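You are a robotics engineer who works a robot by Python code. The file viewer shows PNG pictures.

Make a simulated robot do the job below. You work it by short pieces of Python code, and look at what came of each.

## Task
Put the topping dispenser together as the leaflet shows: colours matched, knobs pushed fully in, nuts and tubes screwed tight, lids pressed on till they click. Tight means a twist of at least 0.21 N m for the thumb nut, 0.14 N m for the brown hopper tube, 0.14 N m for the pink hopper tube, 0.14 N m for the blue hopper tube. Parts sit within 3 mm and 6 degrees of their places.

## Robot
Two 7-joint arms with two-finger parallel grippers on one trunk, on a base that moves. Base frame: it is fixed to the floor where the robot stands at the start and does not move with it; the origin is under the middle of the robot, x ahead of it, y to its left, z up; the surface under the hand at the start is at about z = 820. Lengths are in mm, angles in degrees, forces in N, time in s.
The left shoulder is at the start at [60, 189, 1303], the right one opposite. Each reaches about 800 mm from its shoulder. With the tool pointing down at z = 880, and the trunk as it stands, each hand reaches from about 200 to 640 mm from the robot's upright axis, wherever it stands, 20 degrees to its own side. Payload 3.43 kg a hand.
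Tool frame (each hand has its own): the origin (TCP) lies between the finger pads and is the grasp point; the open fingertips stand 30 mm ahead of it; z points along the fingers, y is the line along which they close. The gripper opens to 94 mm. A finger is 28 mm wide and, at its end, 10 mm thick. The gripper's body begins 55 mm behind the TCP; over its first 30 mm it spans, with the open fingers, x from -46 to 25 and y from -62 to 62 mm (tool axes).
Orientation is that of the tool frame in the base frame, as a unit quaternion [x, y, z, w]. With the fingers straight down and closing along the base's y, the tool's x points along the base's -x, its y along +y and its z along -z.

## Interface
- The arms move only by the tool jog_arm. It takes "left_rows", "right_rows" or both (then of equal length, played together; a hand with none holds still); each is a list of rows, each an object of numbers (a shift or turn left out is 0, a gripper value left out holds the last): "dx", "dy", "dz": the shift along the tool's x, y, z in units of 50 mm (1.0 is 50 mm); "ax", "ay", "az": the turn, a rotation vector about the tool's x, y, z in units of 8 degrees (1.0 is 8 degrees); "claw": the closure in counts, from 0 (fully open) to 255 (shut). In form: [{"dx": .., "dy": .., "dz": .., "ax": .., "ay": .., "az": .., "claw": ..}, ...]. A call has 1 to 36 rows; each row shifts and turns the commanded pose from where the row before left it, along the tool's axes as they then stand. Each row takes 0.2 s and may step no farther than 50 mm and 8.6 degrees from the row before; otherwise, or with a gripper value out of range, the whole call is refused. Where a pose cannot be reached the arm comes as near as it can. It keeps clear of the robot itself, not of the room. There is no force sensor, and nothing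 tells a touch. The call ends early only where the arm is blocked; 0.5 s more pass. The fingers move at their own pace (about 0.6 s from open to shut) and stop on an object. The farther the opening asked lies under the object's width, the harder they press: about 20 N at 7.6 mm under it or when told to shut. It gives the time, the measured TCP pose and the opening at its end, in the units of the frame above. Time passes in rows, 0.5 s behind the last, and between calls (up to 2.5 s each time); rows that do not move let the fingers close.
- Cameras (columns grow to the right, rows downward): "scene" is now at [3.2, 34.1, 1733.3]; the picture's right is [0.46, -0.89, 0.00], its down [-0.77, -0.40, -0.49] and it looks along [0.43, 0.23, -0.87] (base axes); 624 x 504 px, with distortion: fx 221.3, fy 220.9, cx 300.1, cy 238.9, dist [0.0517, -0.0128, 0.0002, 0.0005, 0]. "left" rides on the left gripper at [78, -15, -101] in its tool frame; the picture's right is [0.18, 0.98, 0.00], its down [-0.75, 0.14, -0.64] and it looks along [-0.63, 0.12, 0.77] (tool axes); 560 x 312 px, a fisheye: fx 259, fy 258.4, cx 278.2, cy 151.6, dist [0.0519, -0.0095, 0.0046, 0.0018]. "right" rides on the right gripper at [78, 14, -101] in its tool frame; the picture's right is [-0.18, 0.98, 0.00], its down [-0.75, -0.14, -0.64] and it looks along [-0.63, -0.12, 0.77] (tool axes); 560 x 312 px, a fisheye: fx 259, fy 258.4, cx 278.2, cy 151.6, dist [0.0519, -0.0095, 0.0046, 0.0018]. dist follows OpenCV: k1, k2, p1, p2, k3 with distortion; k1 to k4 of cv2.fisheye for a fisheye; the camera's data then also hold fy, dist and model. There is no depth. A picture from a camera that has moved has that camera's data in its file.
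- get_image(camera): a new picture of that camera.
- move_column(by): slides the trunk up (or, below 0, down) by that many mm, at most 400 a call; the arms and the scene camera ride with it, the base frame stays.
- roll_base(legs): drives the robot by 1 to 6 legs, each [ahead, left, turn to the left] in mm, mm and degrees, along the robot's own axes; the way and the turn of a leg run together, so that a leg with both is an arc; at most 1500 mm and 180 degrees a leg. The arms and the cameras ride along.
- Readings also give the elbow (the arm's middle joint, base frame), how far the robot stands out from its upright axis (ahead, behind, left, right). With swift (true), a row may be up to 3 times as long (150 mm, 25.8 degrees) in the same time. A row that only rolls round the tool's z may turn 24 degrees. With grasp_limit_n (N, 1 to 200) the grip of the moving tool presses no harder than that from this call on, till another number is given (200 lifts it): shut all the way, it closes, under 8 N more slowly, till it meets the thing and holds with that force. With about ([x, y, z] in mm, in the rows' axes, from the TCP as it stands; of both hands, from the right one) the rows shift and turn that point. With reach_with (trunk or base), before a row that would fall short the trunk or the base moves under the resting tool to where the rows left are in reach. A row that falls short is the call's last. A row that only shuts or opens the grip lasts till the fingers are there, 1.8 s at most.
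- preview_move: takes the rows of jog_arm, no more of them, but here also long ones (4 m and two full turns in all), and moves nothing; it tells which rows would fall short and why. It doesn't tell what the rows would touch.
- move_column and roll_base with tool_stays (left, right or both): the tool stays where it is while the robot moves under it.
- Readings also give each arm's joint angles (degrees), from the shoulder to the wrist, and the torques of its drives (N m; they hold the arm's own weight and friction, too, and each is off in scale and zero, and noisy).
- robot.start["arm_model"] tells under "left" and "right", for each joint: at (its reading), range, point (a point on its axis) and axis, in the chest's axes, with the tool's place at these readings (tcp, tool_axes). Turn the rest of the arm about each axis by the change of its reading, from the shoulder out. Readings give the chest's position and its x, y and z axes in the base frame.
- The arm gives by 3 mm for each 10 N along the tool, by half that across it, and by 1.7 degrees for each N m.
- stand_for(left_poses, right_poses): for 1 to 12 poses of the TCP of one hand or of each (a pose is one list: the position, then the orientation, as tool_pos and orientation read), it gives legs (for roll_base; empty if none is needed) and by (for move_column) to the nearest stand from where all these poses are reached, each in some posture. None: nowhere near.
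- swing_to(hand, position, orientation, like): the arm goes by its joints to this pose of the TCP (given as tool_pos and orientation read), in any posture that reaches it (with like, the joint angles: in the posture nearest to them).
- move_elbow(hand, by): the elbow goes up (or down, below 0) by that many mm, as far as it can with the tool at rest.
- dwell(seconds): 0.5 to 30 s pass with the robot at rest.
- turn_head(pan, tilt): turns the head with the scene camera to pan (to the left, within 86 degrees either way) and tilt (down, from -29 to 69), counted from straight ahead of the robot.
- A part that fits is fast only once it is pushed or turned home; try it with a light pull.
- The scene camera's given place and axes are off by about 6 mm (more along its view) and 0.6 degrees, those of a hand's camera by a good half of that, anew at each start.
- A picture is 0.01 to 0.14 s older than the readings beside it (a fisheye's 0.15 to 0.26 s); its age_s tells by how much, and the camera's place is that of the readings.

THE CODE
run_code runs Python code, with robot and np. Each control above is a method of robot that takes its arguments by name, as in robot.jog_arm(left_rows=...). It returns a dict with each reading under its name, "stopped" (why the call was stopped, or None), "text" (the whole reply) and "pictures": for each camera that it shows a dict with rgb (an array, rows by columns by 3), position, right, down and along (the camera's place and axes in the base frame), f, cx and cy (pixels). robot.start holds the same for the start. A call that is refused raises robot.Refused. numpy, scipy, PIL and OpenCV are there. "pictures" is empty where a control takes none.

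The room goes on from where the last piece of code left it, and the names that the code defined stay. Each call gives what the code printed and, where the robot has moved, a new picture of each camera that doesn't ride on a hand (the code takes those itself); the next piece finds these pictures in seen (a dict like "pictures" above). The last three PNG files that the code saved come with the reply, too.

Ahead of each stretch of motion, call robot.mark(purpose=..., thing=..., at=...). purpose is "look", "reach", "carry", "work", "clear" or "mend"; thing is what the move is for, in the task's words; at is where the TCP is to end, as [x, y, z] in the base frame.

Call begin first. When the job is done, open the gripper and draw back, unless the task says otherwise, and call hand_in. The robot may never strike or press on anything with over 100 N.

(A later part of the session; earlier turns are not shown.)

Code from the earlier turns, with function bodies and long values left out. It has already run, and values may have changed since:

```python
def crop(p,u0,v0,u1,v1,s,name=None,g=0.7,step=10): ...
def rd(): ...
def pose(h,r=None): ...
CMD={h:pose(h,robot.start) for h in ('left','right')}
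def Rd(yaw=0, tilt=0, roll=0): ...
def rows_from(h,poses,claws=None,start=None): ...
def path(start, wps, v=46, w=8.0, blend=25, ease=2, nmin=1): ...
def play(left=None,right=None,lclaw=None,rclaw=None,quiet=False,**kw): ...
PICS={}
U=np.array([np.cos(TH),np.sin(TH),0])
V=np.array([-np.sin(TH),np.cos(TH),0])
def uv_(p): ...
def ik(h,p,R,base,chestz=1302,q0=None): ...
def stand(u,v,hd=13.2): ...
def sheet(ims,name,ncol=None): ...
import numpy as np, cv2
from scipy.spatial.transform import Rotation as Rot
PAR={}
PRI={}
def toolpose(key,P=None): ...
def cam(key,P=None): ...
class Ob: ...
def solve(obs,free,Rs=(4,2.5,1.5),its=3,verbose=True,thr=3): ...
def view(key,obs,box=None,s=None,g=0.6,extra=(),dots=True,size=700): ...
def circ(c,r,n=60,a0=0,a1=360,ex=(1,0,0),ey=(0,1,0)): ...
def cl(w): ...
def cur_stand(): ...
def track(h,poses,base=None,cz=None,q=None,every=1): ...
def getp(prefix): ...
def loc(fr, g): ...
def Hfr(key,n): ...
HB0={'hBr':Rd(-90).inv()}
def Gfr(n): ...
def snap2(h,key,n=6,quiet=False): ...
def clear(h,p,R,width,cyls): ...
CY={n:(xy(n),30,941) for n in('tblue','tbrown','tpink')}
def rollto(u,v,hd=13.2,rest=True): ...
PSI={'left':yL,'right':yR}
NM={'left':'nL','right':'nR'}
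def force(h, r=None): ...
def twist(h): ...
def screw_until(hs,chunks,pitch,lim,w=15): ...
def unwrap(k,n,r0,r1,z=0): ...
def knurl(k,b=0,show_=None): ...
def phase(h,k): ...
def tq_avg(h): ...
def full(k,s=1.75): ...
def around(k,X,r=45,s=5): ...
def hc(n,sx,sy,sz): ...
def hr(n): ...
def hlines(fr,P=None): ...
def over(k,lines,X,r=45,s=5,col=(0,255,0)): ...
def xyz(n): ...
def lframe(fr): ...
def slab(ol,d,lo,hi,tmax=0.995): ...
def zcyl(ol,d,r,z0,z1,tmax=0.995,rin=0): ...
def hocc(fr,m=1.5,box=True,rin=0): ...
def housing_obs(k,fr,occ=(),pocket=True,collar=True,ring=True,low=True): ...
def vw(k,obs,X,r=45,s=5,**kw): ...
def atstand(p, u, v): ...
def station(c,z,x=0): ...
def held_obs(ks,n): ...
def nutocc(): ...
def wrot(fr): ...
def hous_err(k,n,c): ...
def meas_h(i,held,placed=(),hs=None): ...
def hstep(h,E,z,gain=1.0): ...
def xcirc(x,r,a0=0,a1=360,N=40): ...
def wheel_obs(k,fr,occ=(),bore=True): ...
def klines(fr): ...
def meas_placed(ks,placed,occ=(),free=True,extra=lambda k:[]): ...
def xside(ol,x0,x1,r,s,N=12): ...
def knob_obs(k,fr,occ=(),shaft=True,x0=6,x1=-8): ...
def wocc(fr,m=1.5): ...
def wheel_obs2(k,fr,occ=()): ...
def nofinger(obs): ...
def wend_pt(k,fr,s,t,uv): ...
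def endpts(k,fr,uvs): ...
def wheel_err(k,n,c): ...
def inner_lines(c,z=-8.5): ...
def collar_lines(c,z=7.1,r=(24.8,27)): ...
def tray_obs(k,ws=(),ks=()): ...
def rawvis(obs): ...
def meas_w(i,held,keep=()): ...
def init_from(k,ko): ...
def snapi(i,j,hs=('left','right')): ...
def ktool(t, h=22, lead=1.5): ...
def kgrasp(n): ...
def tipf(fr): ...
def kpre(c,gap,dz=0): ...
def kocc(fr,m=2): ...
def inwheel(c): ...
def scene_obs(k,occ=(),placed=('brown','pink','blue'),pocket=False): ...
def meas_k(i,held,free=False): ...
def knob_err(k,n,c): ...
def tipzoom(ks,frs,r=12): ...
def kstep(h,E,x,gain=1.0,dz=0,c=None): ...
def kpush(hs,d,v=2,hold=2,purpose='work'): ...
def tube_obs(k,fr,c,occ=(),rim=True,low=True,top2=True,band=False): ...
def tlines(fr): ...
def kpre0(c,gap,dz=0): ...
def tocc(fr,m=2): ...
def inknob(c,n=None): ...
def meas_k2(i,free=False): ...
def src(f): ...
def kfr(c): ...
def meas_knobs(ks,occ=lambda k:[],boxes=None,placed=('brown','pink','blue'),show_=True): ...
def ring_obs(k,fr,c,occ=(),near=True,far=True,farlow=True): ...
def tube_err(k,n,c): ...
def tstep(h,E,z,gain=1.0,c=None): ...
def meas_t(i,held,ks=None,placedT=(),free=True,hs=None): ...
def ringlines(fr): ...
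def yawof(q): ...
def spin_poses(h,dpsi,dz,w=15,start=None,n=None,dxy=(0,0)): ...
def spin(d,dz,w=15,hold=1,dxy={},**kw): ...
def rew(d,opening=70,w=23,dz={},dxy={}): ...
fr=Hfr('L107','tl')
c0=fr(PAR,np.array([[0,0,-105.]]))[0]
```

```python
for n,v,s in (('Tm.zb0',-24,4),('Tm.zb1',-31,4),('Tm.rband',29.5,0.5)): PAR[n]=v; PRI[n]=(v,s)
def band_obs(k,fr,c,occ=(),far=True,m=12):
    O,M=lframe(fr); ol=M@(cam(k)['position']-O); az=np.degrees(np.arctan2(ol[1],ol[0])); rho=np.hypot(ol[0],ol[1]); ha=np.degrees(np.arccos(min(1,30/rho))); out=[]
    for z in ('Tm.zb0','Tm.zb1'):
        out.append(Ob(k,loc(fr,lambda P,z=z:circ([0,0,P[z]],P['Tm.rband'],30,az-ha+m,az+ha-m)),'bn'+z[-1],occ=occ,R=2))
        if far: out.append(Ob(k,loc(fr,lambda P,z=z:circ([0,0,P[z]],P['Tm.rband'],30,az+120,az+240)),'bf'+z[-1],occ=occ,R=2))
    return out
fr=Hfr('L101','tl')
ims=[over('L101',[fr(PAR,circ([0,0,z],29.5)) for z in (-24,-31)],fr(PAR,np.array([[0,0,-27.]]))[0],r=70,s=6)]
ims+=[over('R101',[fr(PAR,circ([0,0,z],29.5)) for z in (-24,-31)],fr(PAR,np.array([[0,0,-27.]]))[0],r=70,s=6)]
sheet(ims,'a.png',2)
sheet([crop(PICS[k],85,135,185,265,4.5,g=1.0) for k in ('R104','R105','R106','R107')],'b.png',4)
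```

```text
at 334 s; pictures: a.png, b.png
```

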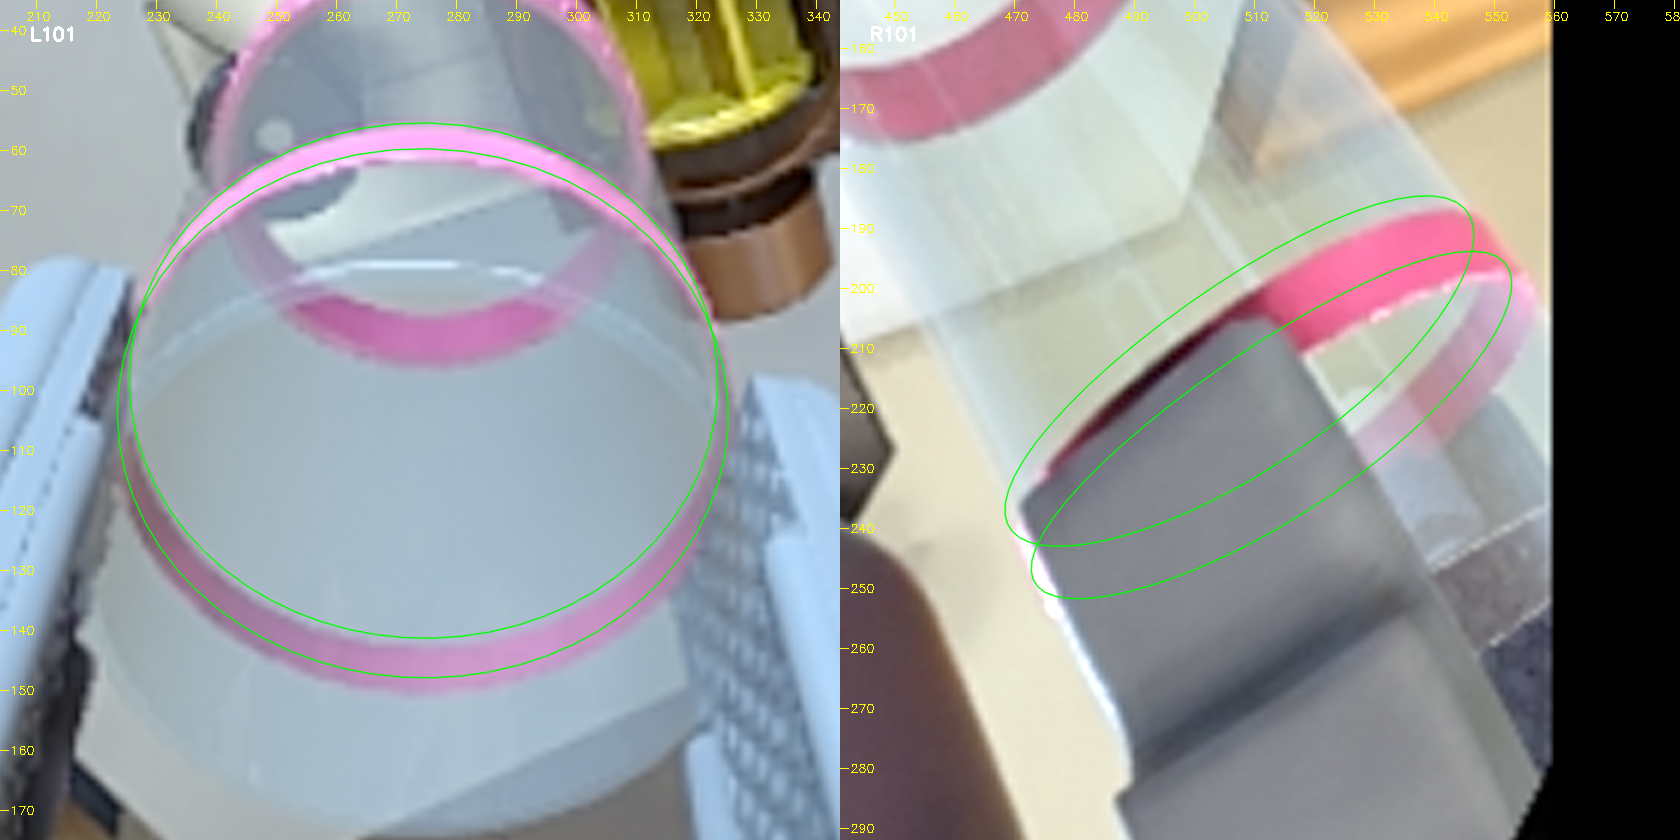

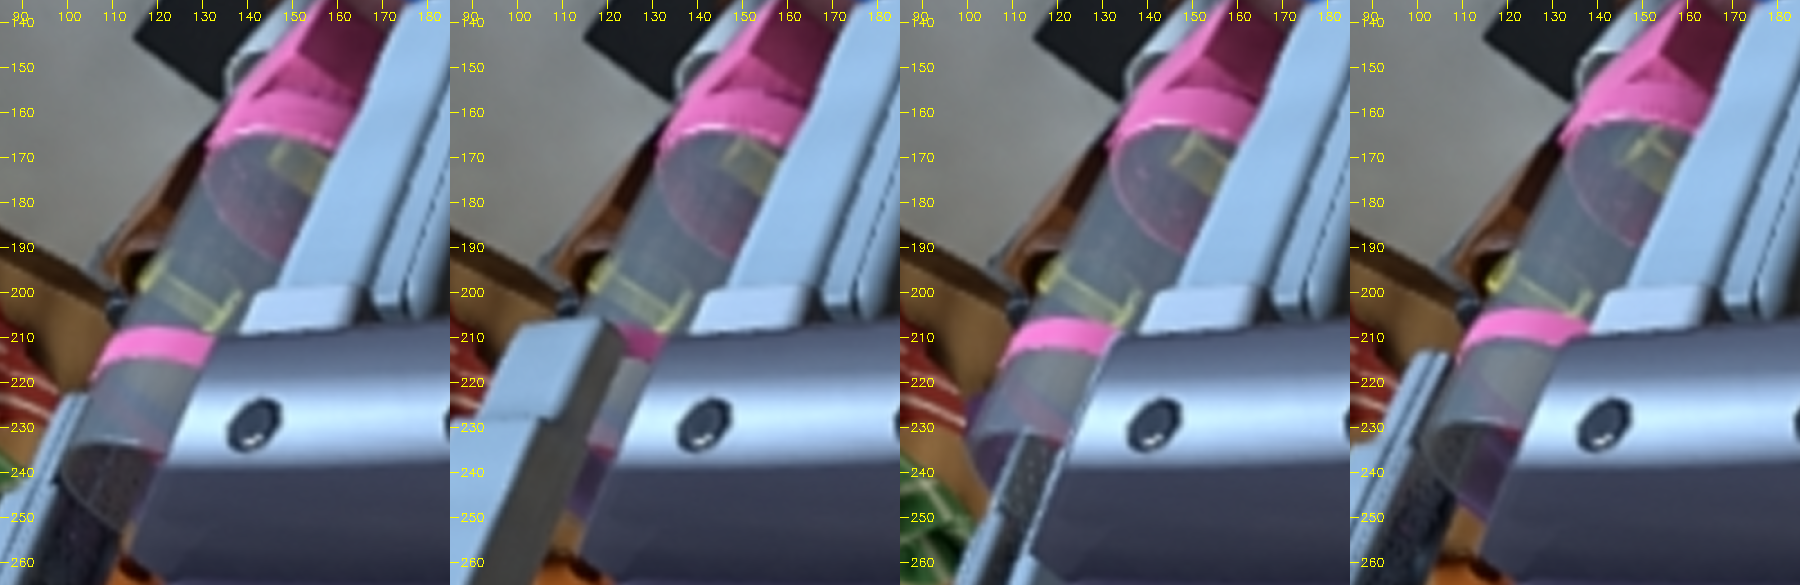

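```python
PAR['Tm.zb0']=-22; PAR['Tm.zb1']=-29.5
fr=Hfr('L101','tl'); O=band_obs('L101',fr,'pink')
for o in O: o.R=3
solve(O,['Tm.zb0','Tm.zb1','Tm.rband'],Rs=(3,2,1.5))
def newG(n,p,sxy=1.5,sz=3,sa=0.7):
    for a,v,s in (('x',p[0],sxy),('y',p[1],sxy),('z',p[2],sz),('yaw',0,0.01),('a',0,sa),('b',0,sa)): PAR[n+'.'+a]=float(v); PRI[n+'.'+a]=(float(v),s)
def placed_tube(n,ks,c,z0,occ=()):
    newG(n,np.r_[xyz('W'+c)[:2],z0]); fr=Gfr(n); O=[]; per={}
    for k in ks:
        near=np.linalg.norm(cam(k)['position'][:2]-xyz(n)[:2])<110
        o=band_obs(k,fr,c,far=near,occ=occ)+(ring_obs(k,fr,c,near=False,farlow=False,occ=occ)+tube_obs(k,fr,c,low=False,top2=False,occ=occ)[:1] if near else [])
        per[k]=o; O+=o
    solve(O,[n],Rs=(2.5,2,1.5),verbose=False); print(n,getp(n),' top-boxtop %.2f'%(PAR[n+'.z']-976.3)); return per
ims=[]
for i,z0 in ((104,1092.5),(105,1092),(106,1089),(107,1087)):
    per=placed_tube('Q%d'%i,['L%d'%i,'R%d'%i],'pink',z0)
    if i>=106: ims+=[view('L%d'%i,per['L%d'%i],(200,15,360,185),5),view('R%d'%i,per['R%d'%i],(85,170,165,255),10)]
sheet(ims,'a.png',2)
```

```text
Tm.zb0 =-21.43(0.09)
Tm.zb1 =-29.77(0.10)
Tm.rband =29.58(0.03)
Q104 x=346.06 y=769.85 z=1092.47 yaw=0.00 a=-0.43 b=-0.06  top-boxtop 116.17
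Q105 x=344.05 y=767.89 z=1094.81 yaw=0.00 a=-1.09 b=-0.82  top-boxtop 118.51
Q106 x=346.12 y=770.48 z=1089.49 yaw=0.00 a=-0.27 b=-0.39  top-boxtop 113.19
Q107 x=345.52 y=767.86 z=1089.07 yaw=-0.00 a=1.23 b=0.42  top-boxtop 112.77
at 334 s; pictures: a.png
```

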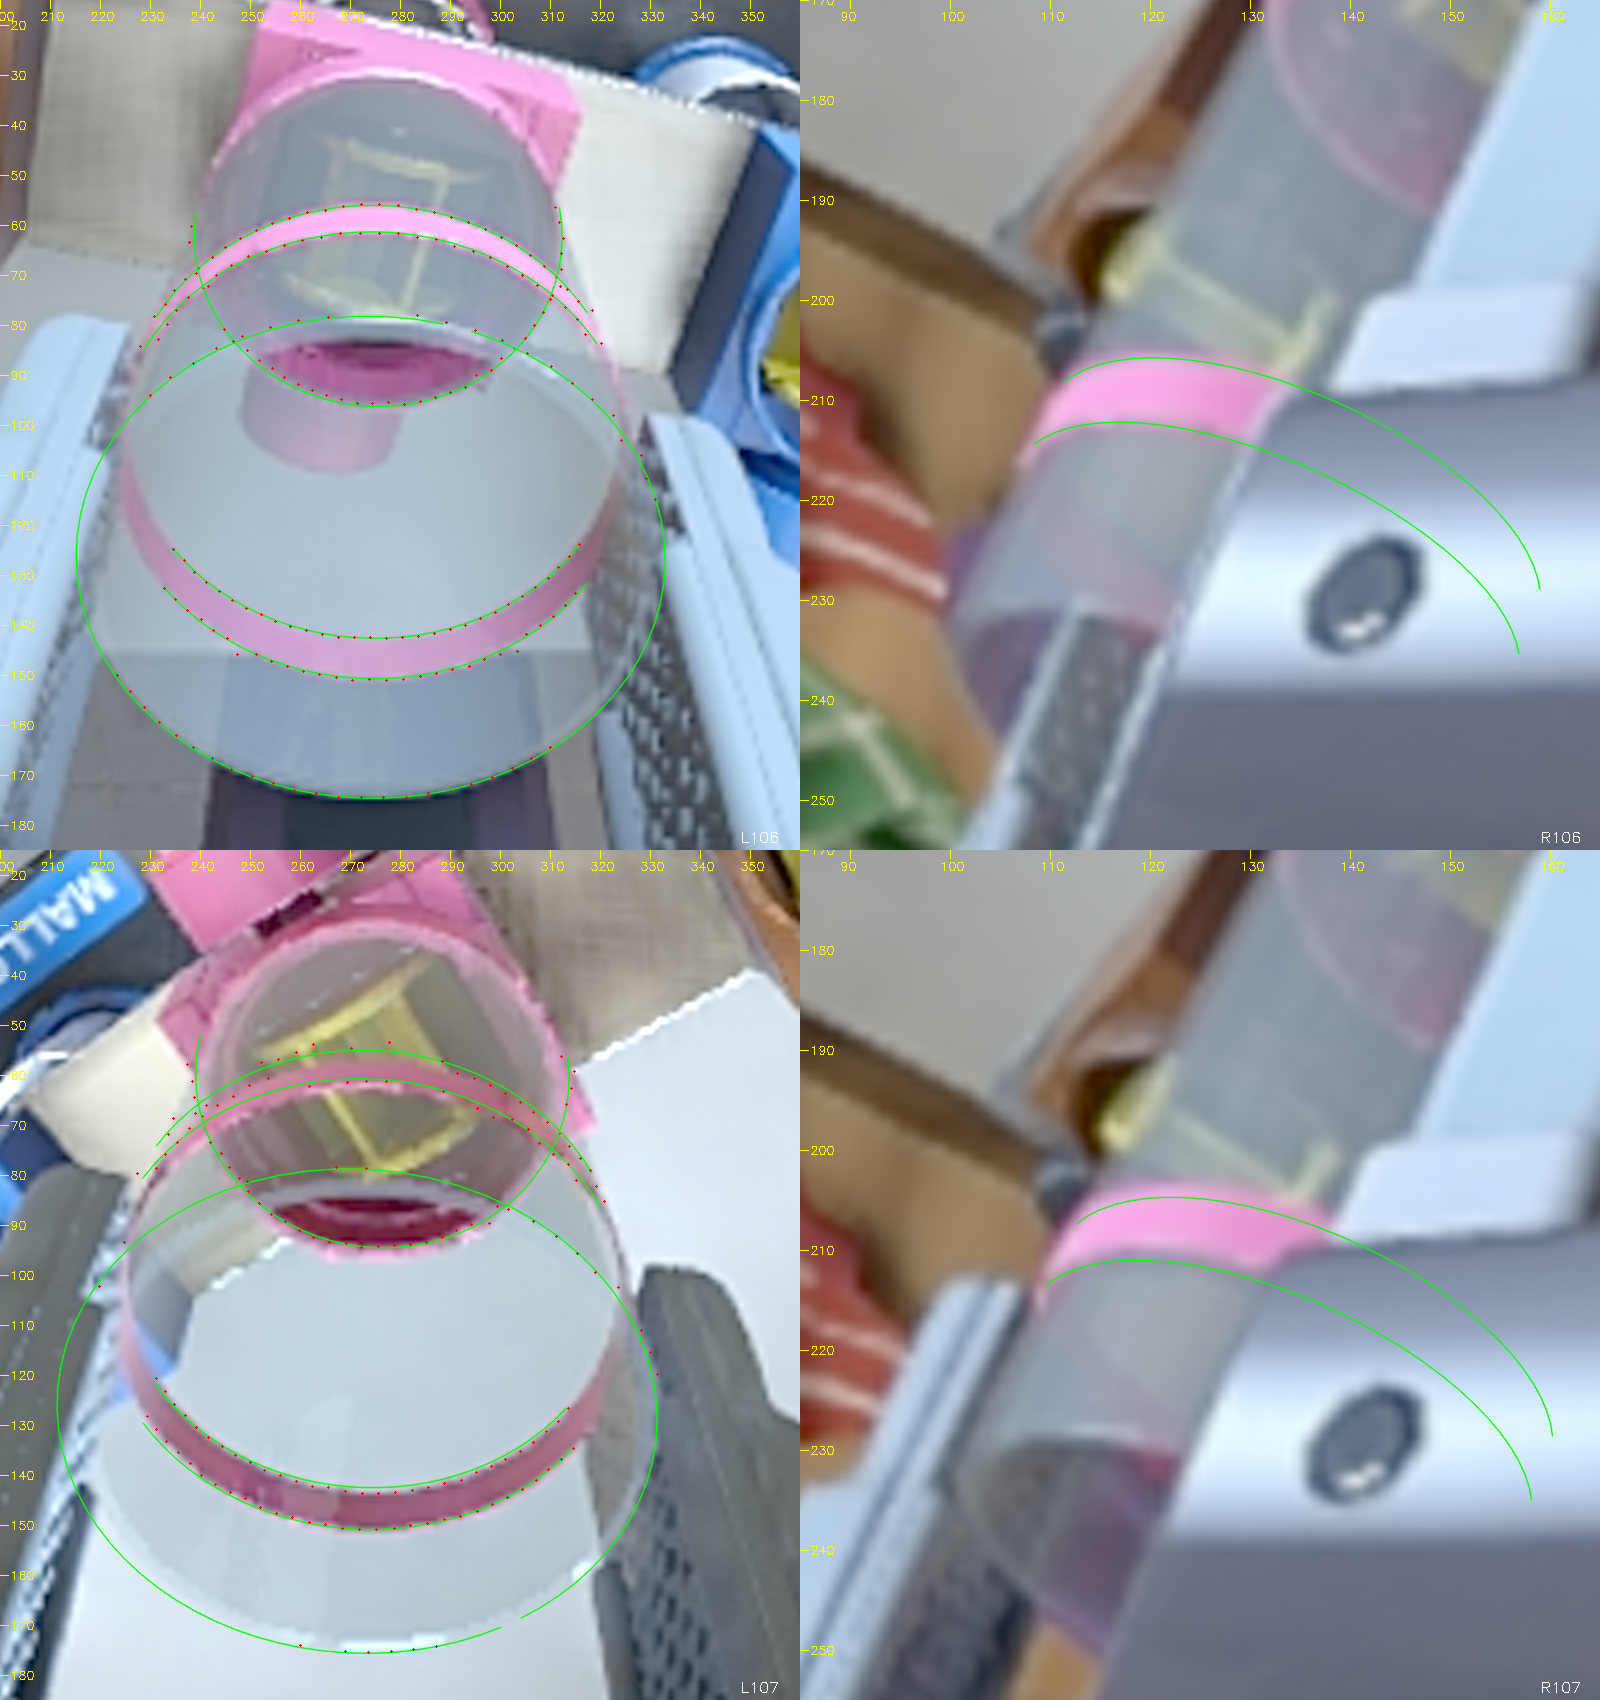

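```python
r=spin({'left':-20},{'left':-0.1},w=10,hold=0)
if twist('left')<0.25:
    r=spin({'left':-20},{'left':-0.1},w=10,hold=0)
snapi(108,107)
sheet([crop(PICS[k],85,135,185,265,6,g=1.0) for k in ('R106','R107','R108')],'b.png',3)
```

```text
left psi -68 z 1094.3 err [ 0.3 -0.3  2. ] rot [0.24 0.19 0.75] w 56.9 twist 0.51 left F [ 1.3  1.1 -6. ] M [ 0.14 -0.18 -0.5 ] tq7 -0.44 q7 -54.3
at 335 s; pictures: scene, b.png
```

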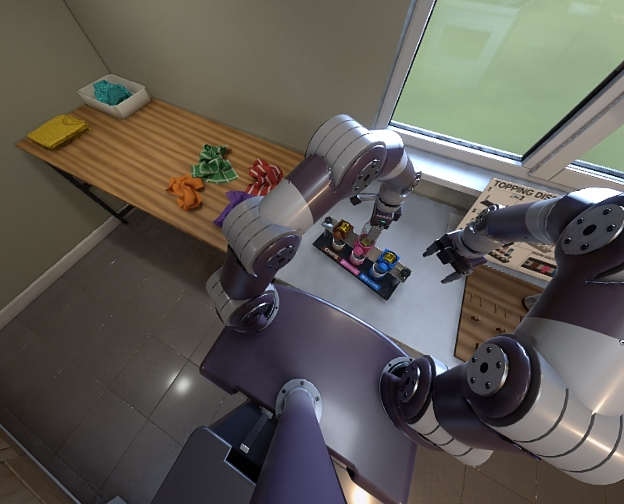

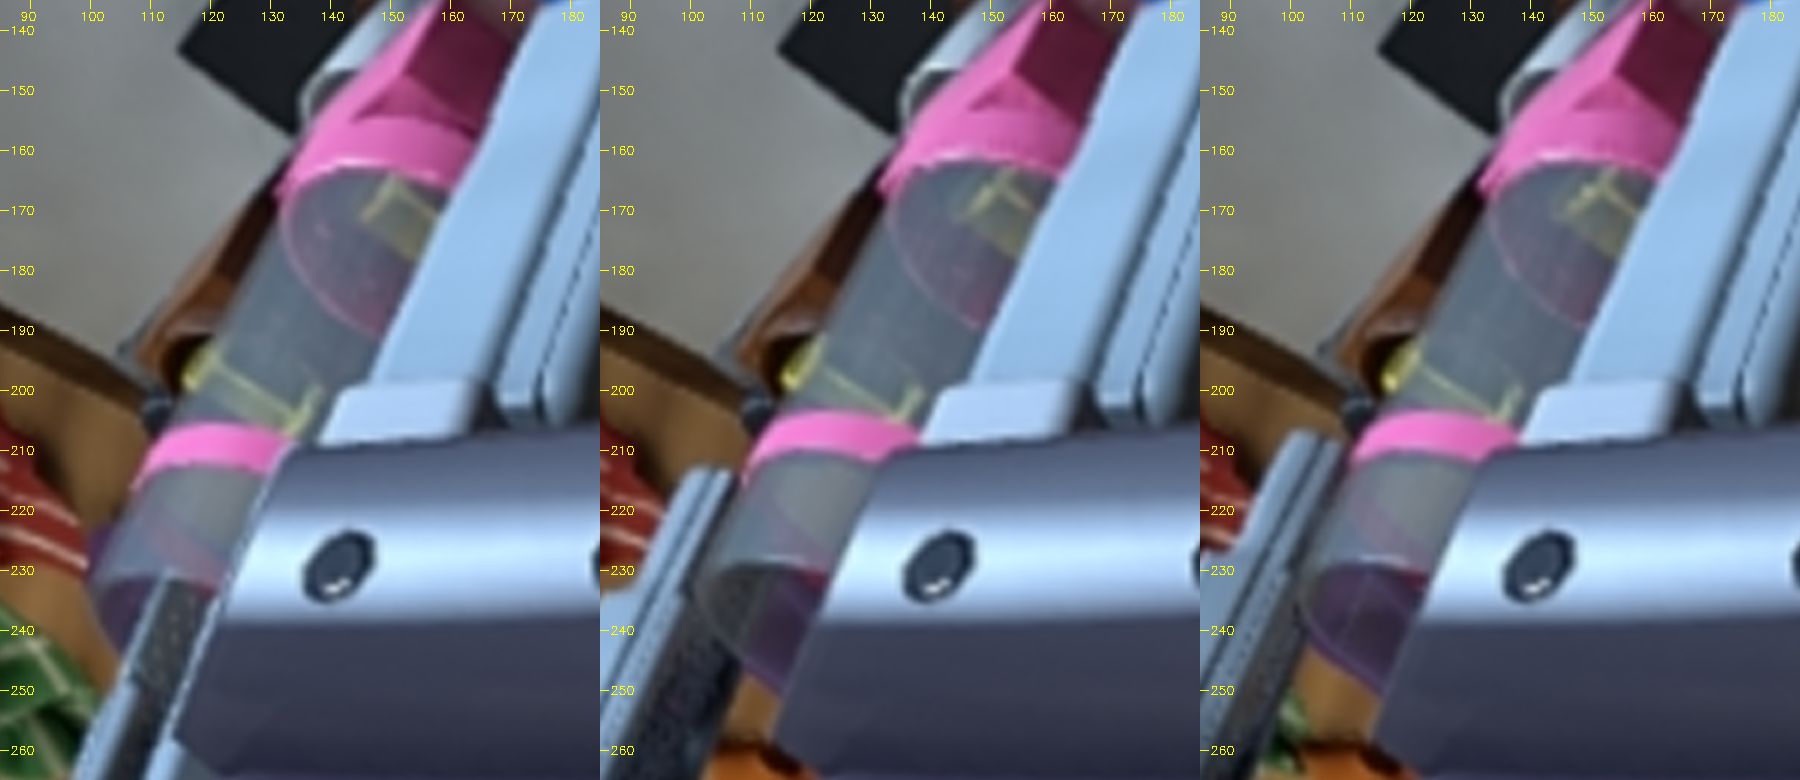

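```python
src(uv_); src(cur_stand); print(CY if 'CY' in globals() else None)
TU_,TV_=62,-15
def rel(du,dv,z,st=None):
    b,_=cur_stand(); return np.r_[np.array(b[:2])+(du*U+dv*V)[:2],z]
pb=atstand(xyz('Tbrown')*[1,1,0]+[0,0,992],TU_,TV_); print(pb,uv_(pb))
print(ik('left',pb,Rd(150),cur_stand()[0],1255,rd()['left_joint angles'][:6]+[150]))
print(ik('left',xyz('Tbrown')+[0,0,8],Rd(150),stand(TU_,TV_),1255,rd()['left_joint angles'][:6]+[150]))
print(ik('right',xyz('Tblue')+[0,0,8],Rd(150),stand(TU_,TV_),1255,rd()['right_joint angles']))
p,R=CMD['left']; up=p+[0,0,40]
mid=up+(pb-up)*[0.72,0.72,0]+[0,0,-14]
pl=[CMD['left']]+path(CMD['left'],[(up,Rd(-50)),(mid,Rd(50)),(pb,Rd(150))],v=30,w=18,blend=15)
track('left',pl,every=2)
cy={'pink':(xyz('Wpink')[:2],29.6,1088)}
print([clear('left',p_,R_,78,cy)['pink'] for p_,R_ in pl])
print(uv_(CMD['right'][0]),uv_(atstand(xyz('Tblue'),TU_,TV_)))
```

```text
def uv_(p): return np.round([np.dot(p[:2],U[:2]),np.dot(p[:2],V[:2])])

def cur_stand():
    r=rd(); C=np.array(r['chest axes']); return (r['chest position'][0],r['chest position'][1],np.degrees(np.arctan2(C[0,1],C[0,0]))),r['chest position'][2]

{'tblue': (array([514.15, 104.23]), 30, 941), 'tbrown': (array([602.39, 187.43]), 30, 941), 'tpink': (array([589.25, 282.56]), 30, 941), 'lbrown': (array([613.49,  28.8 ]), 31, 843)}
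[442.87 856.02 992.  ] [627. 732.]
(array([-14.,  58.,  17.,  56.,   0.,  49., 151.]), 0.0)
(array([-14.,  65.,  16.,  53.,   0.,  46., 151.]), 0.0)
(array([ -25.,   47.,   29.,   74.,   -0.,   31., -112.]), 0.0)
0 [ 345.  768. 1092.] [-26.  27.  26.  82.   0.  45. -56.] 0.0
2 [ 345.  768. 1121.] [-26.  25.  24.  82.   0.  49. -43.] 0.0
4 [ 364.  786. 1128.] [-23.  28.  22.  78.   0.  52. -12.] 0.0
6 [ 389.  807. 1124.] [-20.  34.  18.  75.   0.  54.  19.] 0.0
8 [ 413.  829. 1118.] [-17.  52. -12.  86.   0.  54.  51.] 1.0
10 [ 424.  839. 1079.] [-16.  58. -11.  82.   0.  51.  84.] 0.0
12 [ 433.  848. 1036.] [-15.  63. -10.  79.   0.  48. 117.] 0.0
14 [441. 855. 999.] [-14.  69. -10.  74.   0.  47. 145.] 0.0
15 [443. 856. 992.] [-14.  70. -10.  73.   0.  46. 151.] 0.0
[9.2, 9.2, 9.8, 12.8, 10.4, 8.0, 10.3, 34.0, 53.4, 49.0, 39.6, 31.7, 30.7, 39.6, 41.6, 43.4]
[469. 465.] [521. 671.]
at 335 s; pictures: none, as the robot has not moved
```

```python
p,R=CMD['left']; up=p+[0,0,47]
mid=up+(pb-up)*[0.68,0.68,0]+[0,0,-17]
pl=[CMD['left']]*2+path(CMD['left'],[(up,Rd(-55)),(mid,Rd(35)),(pb,Rd(150))],v=34,w=19,blend=15)
print([clear('left',p_,R_,78,cy)['pink'] for p_,R_ in pl])
t=robot.preview_move(left_rows=rows_from('left',pl))['text']; print(t)
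if 'every row' in t:
    robot.mark(purpose='clear',thing='pink hopper tube',at=[float(x) for x in pb])
    r=play(left=pl+[pl[-1]],lclaw=[cl(78)],swift=True,grasp_limit_n=200)
    snapi(109,108)
    sheet([full('L109',2.5),full('R109',2.5)],'a.png',1)
```

```text
[9.2, 9.2, 9.2, 11.1, 19.5, 16.1, 12.8, 12.3, 35.6, 57.1, 50.2, 41.2, 30.8, 30.4, 39.4, 41.6, 43.4]
every row is in reach
t 339.4 stopped None base [-96.2, 666.4, 13.6] chest [-93.2, 670.1, 1256.4]
left [443.  859.1 991.5] err [ 0.1  3.1 -0.5] rot [-0.17 -0.19  0.2 ] w 78.1 q [-14.2, 59.7, 11.4, 61.7, 0.3, 47.1, 150.9] tq [-0.14, -16.19, -10.08, -4.77, 0.0, -0.14, 0.05]
at 339 s; pictures: scene, a.png
```

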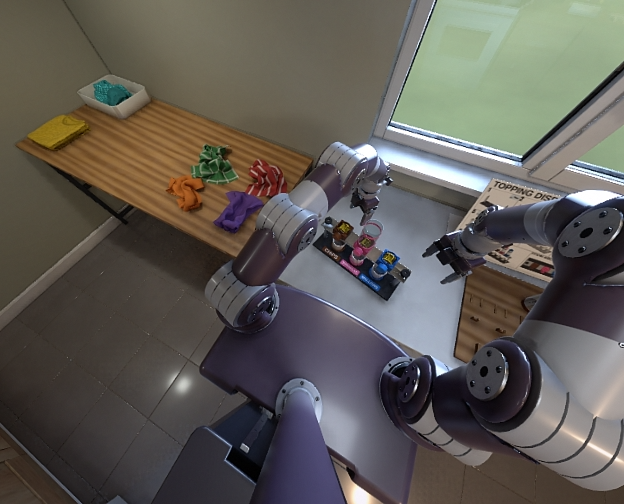

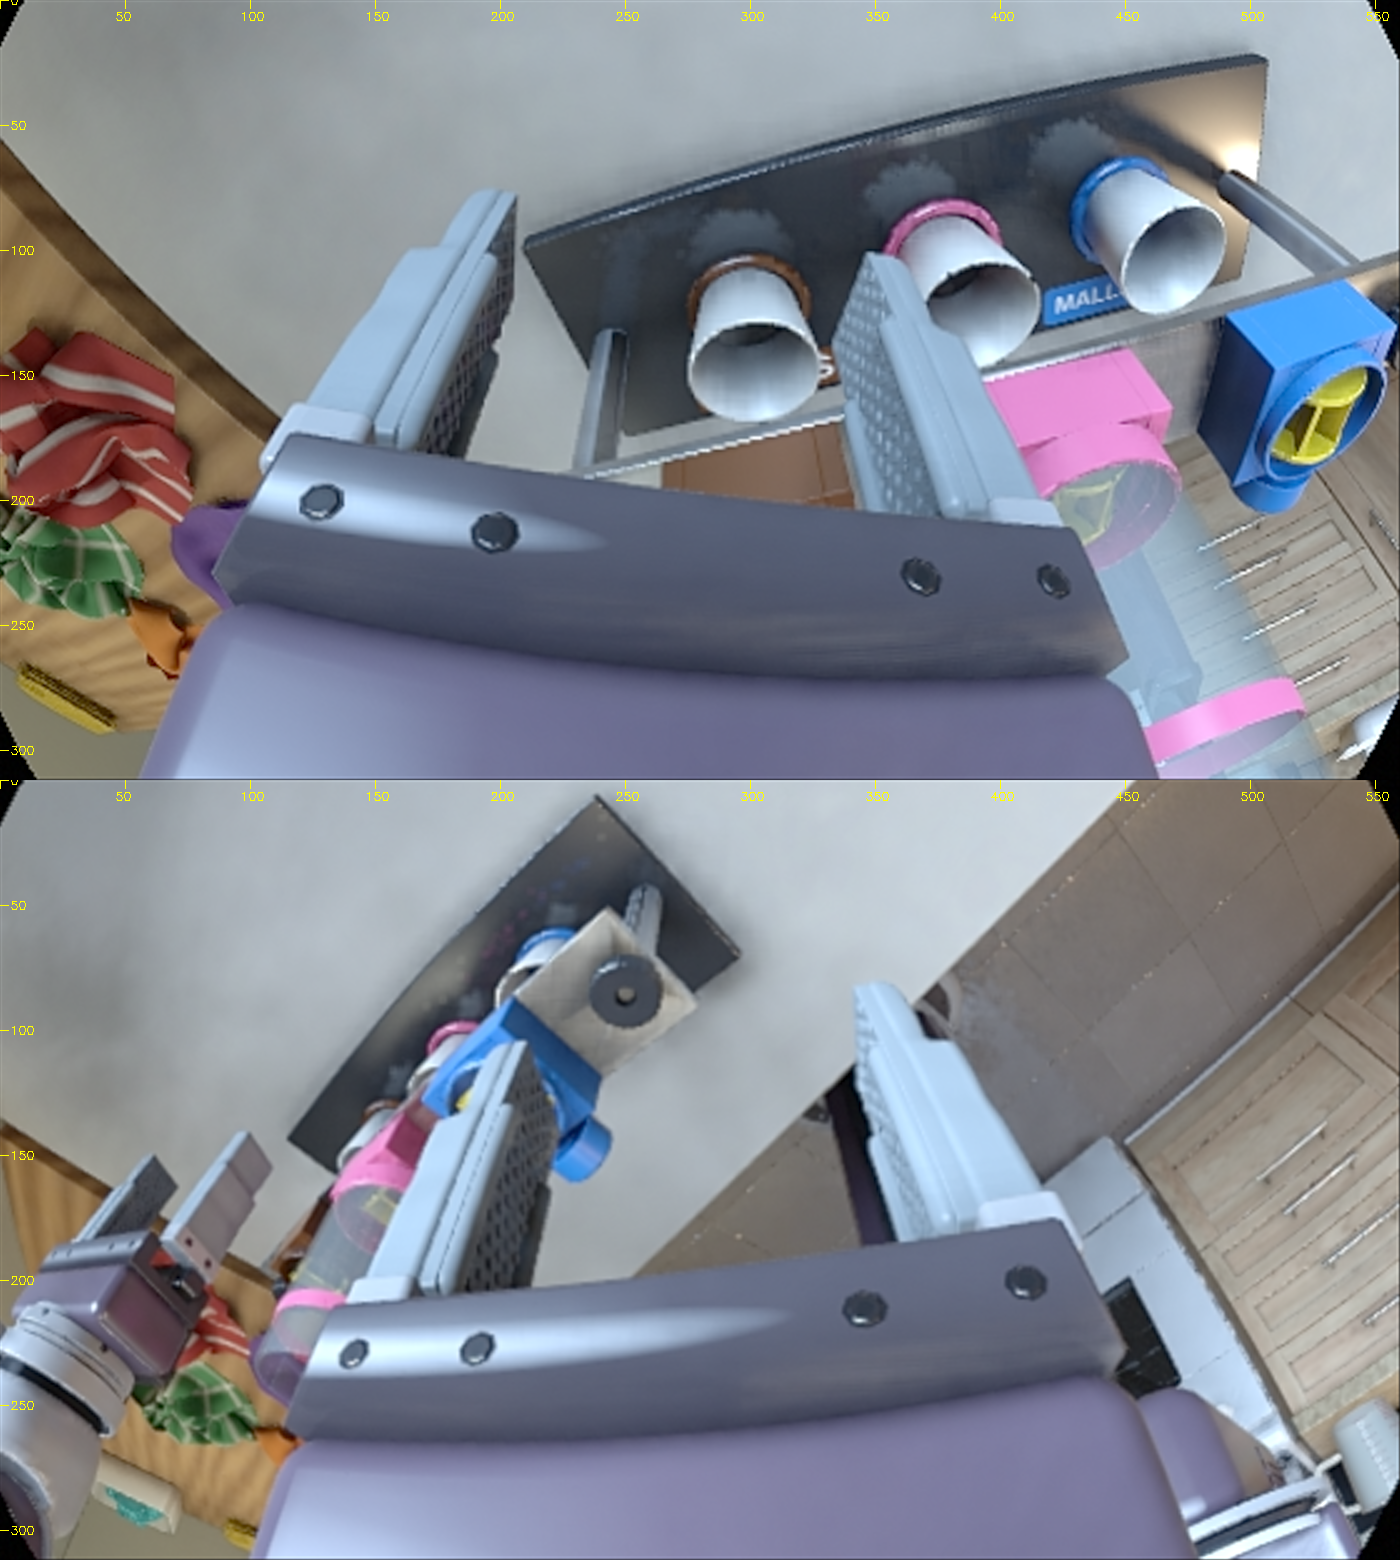

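```python
newG('Ppink',np.r_[xyz('Wpink')[:2],1086.5])
E=meas_t(109,{},placedT=['pink'])
k='L109'; fr=Gfr('Ppink'); O=band_obs(k,fr,'pink',far=False)+ring_obs(k,fr,'pink',farlow=False)
solve(O,['Ppink'],Rs=(3,2,1.5)); print(getp('Wpink'))
sheet([view(k,PICS[k]['obs']+O,(380,90,560,312),6,extra=ringlines(fr))],'a.png')
p,R=pose('left')
print([clear('left',p-s*V,R,78,{'pink':(xyz('Wpink')[:2],29.6,1088),'blue':(xyz('Wblue')[:2],40,988),'nut':((343.5,602.5),45,966)}) for s in range(0,260,30)])
```

```text
brown off hole [-0.05  0.19 27.99] yaw -0.03
pink off hole [-0.24 -0.07 27.89] yaw -4.09
blue off hole [ 1.04  0.13 28.22] yaw 0.04
L109 true-cmd [ 0.38  2.83 -0.56]
R109 true-cmd [-0.38 -0.02 -0.11]
Ppink x=344.85(1.23) y=767.91(1.00) z=1086.28(1.10) yaw=-0.00(0.01) a=0.14(0.52) b=-0.17(0.63)
x=344.65 y=768.16 z=976.29 yaw=-4.44 a=-0.01 b=-0.01
[{'pink': 45.8, 'blue': 113.9, 'nut': 174.2}, {'pink': 36.5, 'blue': 92.0, 'nut': 150.8}, {'pink': 33.0, 'blue': 71.7, 'nut': 129.1}, {'pink': 37.5, 'blue': 56.6, 'nut': 107.6}, {'pink': 49.7, 'blue': 49.4, 'nut': 88.7}, {'pink': 66.5, 'blue': 52.0, 'nut': 74.5}, {'pink': 86.9, 'blue': 63.5, 'nut': 66.7}, {'pink': 107.7, 'blue': 81.6, 'nut': 66.6}, {'pink': 131.0, 'blue': 95.3, 'nut': 73.6}]
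at 339 s; pictures: a.png
```

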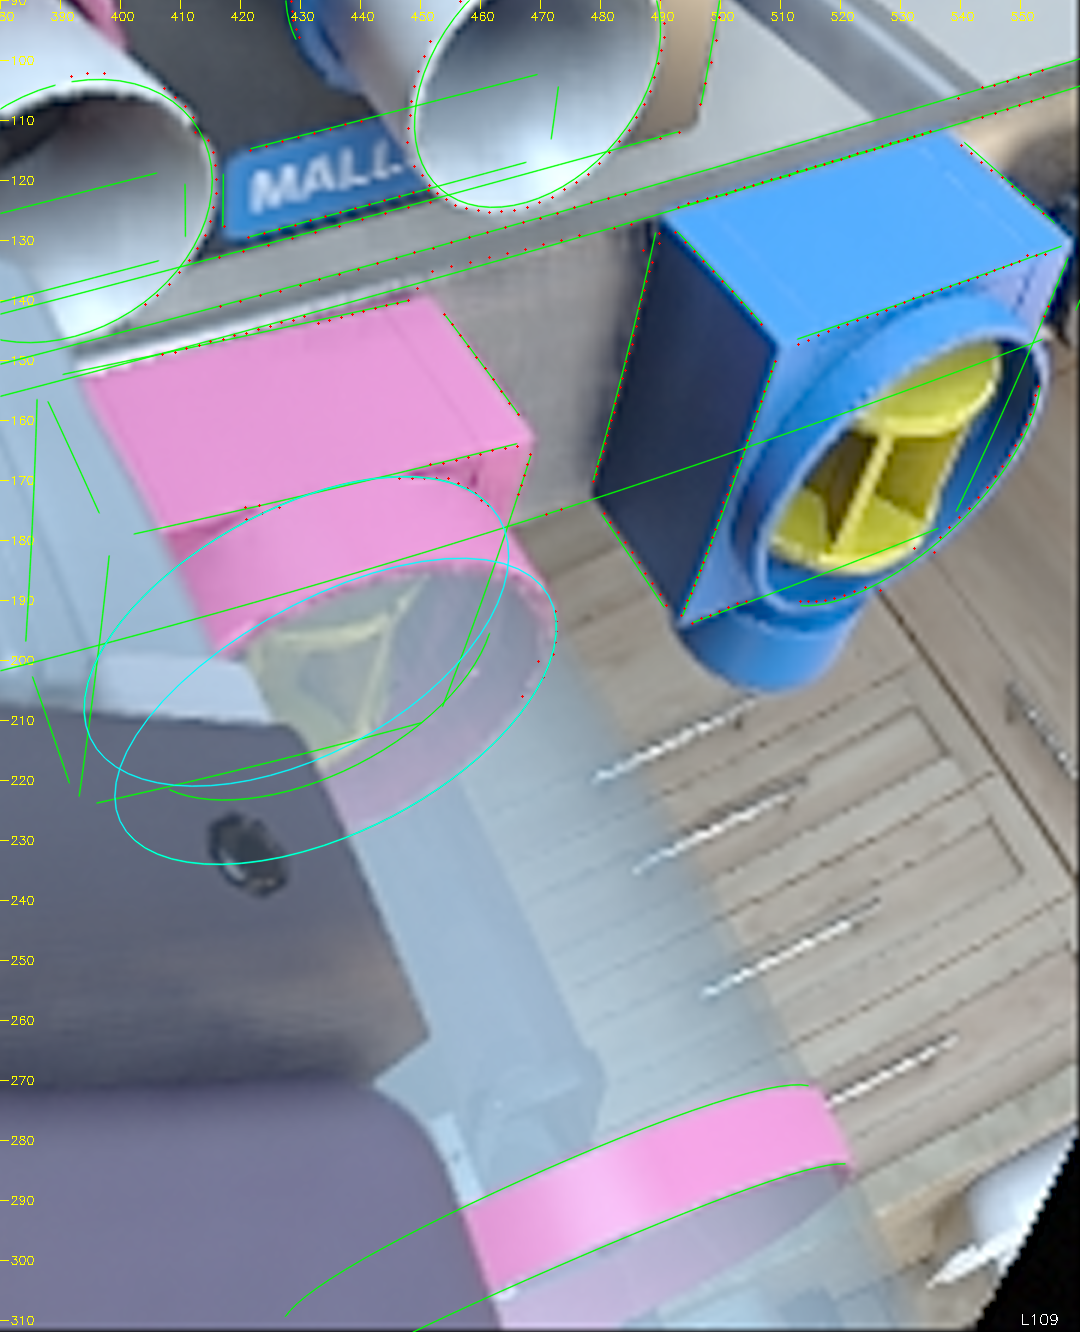

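```python
robot.mark(purpose='reach',thing='brown hopper tube',at=[float(x) for x in xyz('Tbrown')*[1,1,0]+[0,0,992]])
r=rollto(TU_,TV_)
snap2('left','L110'); snap2('right','R110')
def tray_tube(k,c,occ=()):
    fr=Gfr('T'+c); return tube_obs(k,fr,c,low=False,top2=False,occ=occ)[:1]+band_obs(k,fr,c,occ=occ)+ring_obs(k,fr,c,occ=occ,farlow=False)
ex=[]
for c in ('brown','blue'): ex+=ringlines(Gfr('T'+c))+[Gfr('T'+c)(PAR,circ([0,0,z],29.6)) for z in (0,-21.4,-29.8)]
sheet([view(k,[],(0,0,560,260),3,extra=ex) for k in ('L110','R110')],'a.png',1)
```

```text
at [ 60. 673.] heading 13.29
t 343.8 stopped None base [59.3, 3.8, 12.9] chest [63.9, 2.6, 1257.0]
left [600.8 190.4 992.2] err [0. 0. 0.] rot [0. 0. 0.] w 78.1 q [-14.3, 59.8, 11.3, 61.5, 0.1, 47.4, 151.1] tq [-0.13, -15.95, -10.15, -4.8, 0.05, -0.13, 0.05]
right [ 506.  -108.4 1099.8] err [0. 0. 0.] rot [0. 0. 0.] w 75.7 q [3.4, 8.5, 35.2, 100.5, 0.1, 35.4, -140.0] tq [-2.21, -6.11, -8.3, -5.8, 0.17, 0.19, 0.03]
at [ 60. -11.] heading 13.13
L110 tool-cmd [0. 0. 0.] camtcp-cmd [ 1.4 -2.9  1.1]
R110 tool-cmd [0. 0. 0.] camtcp-cmd [ 1.  -0.1  0.8]
at 344 s; pictures: scene, a.png
```

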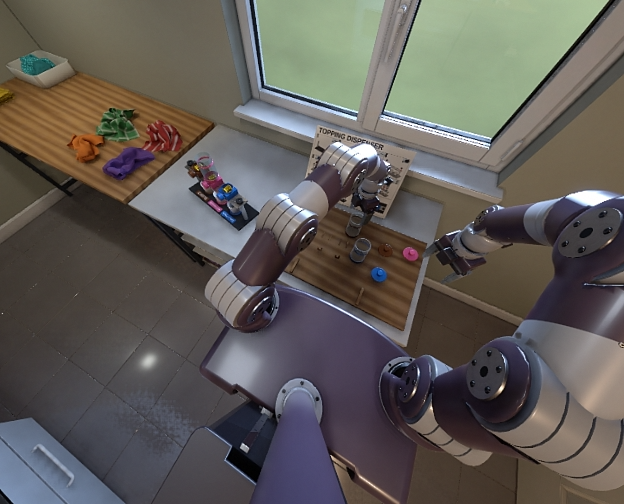

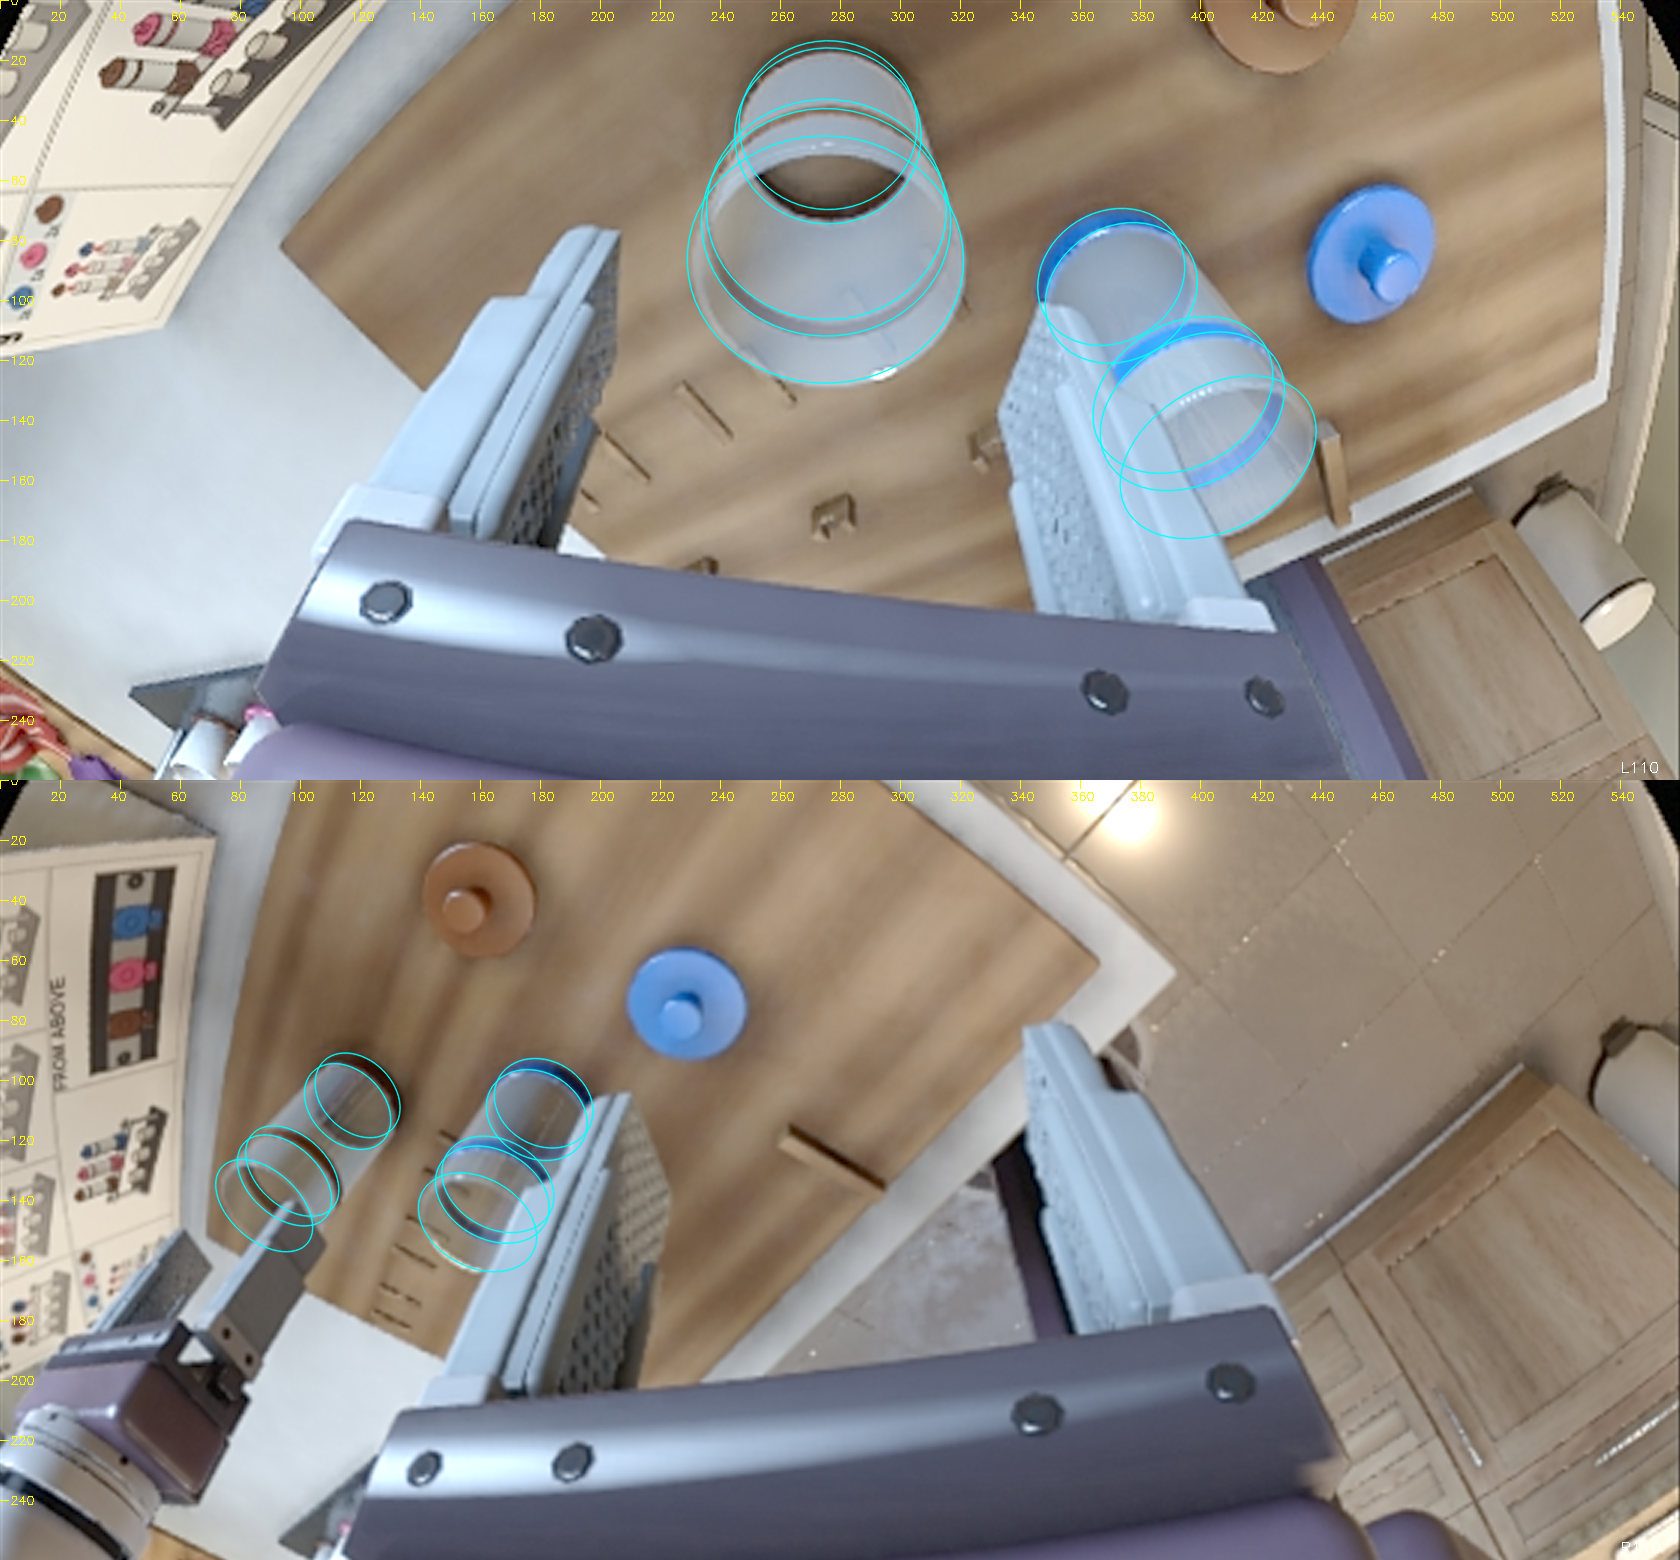

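```python
k='L110'; O=tray_tube(k,'brown')+tray_tube(k,'blue'); solve(O,[k],Rs=(3,2,1.5))
O2=tray_tube('R110','blue')+tray_tube('R110','brown'); solve(O2,['R110'],Rs=(2,1.5))
for kk in ('L110','R110'): print(kk,np.round(toolpose(kk)[0]-PICS[kk]['cmd'][0],2),np.round(np.degrees((toolpose(kk)[1]*PICS[kk]['cmd'][1].inv()).as_rotvec()),2))
print(toolpose(k)[0]-xyz('Tbrown'))
sheet([view(k,O,(210,0,450,190),7)],'a.png')
```

```text
L110 x=1.74(0.08) y=0.09(0.08) z=0.65(0.13) a=0.07(0.05) b=0.01(0.05) c=0.08(0.04)
R110 x=1.15(0.36) y=-1.95(0.46) z=1.03(0.49) a=0.16(0.06) b=-0.14(0.06) c=0.05(0.06)
L110 [ 2.42 -1.34  1.18] [ 0.1  -0.02  0.08]
R110 [ 1.66 -2.02  1.41] [ 0.25 -0.15  0.03]
[ 0.13  1.11 53.02]
at 344 s; pictures: a.png
```

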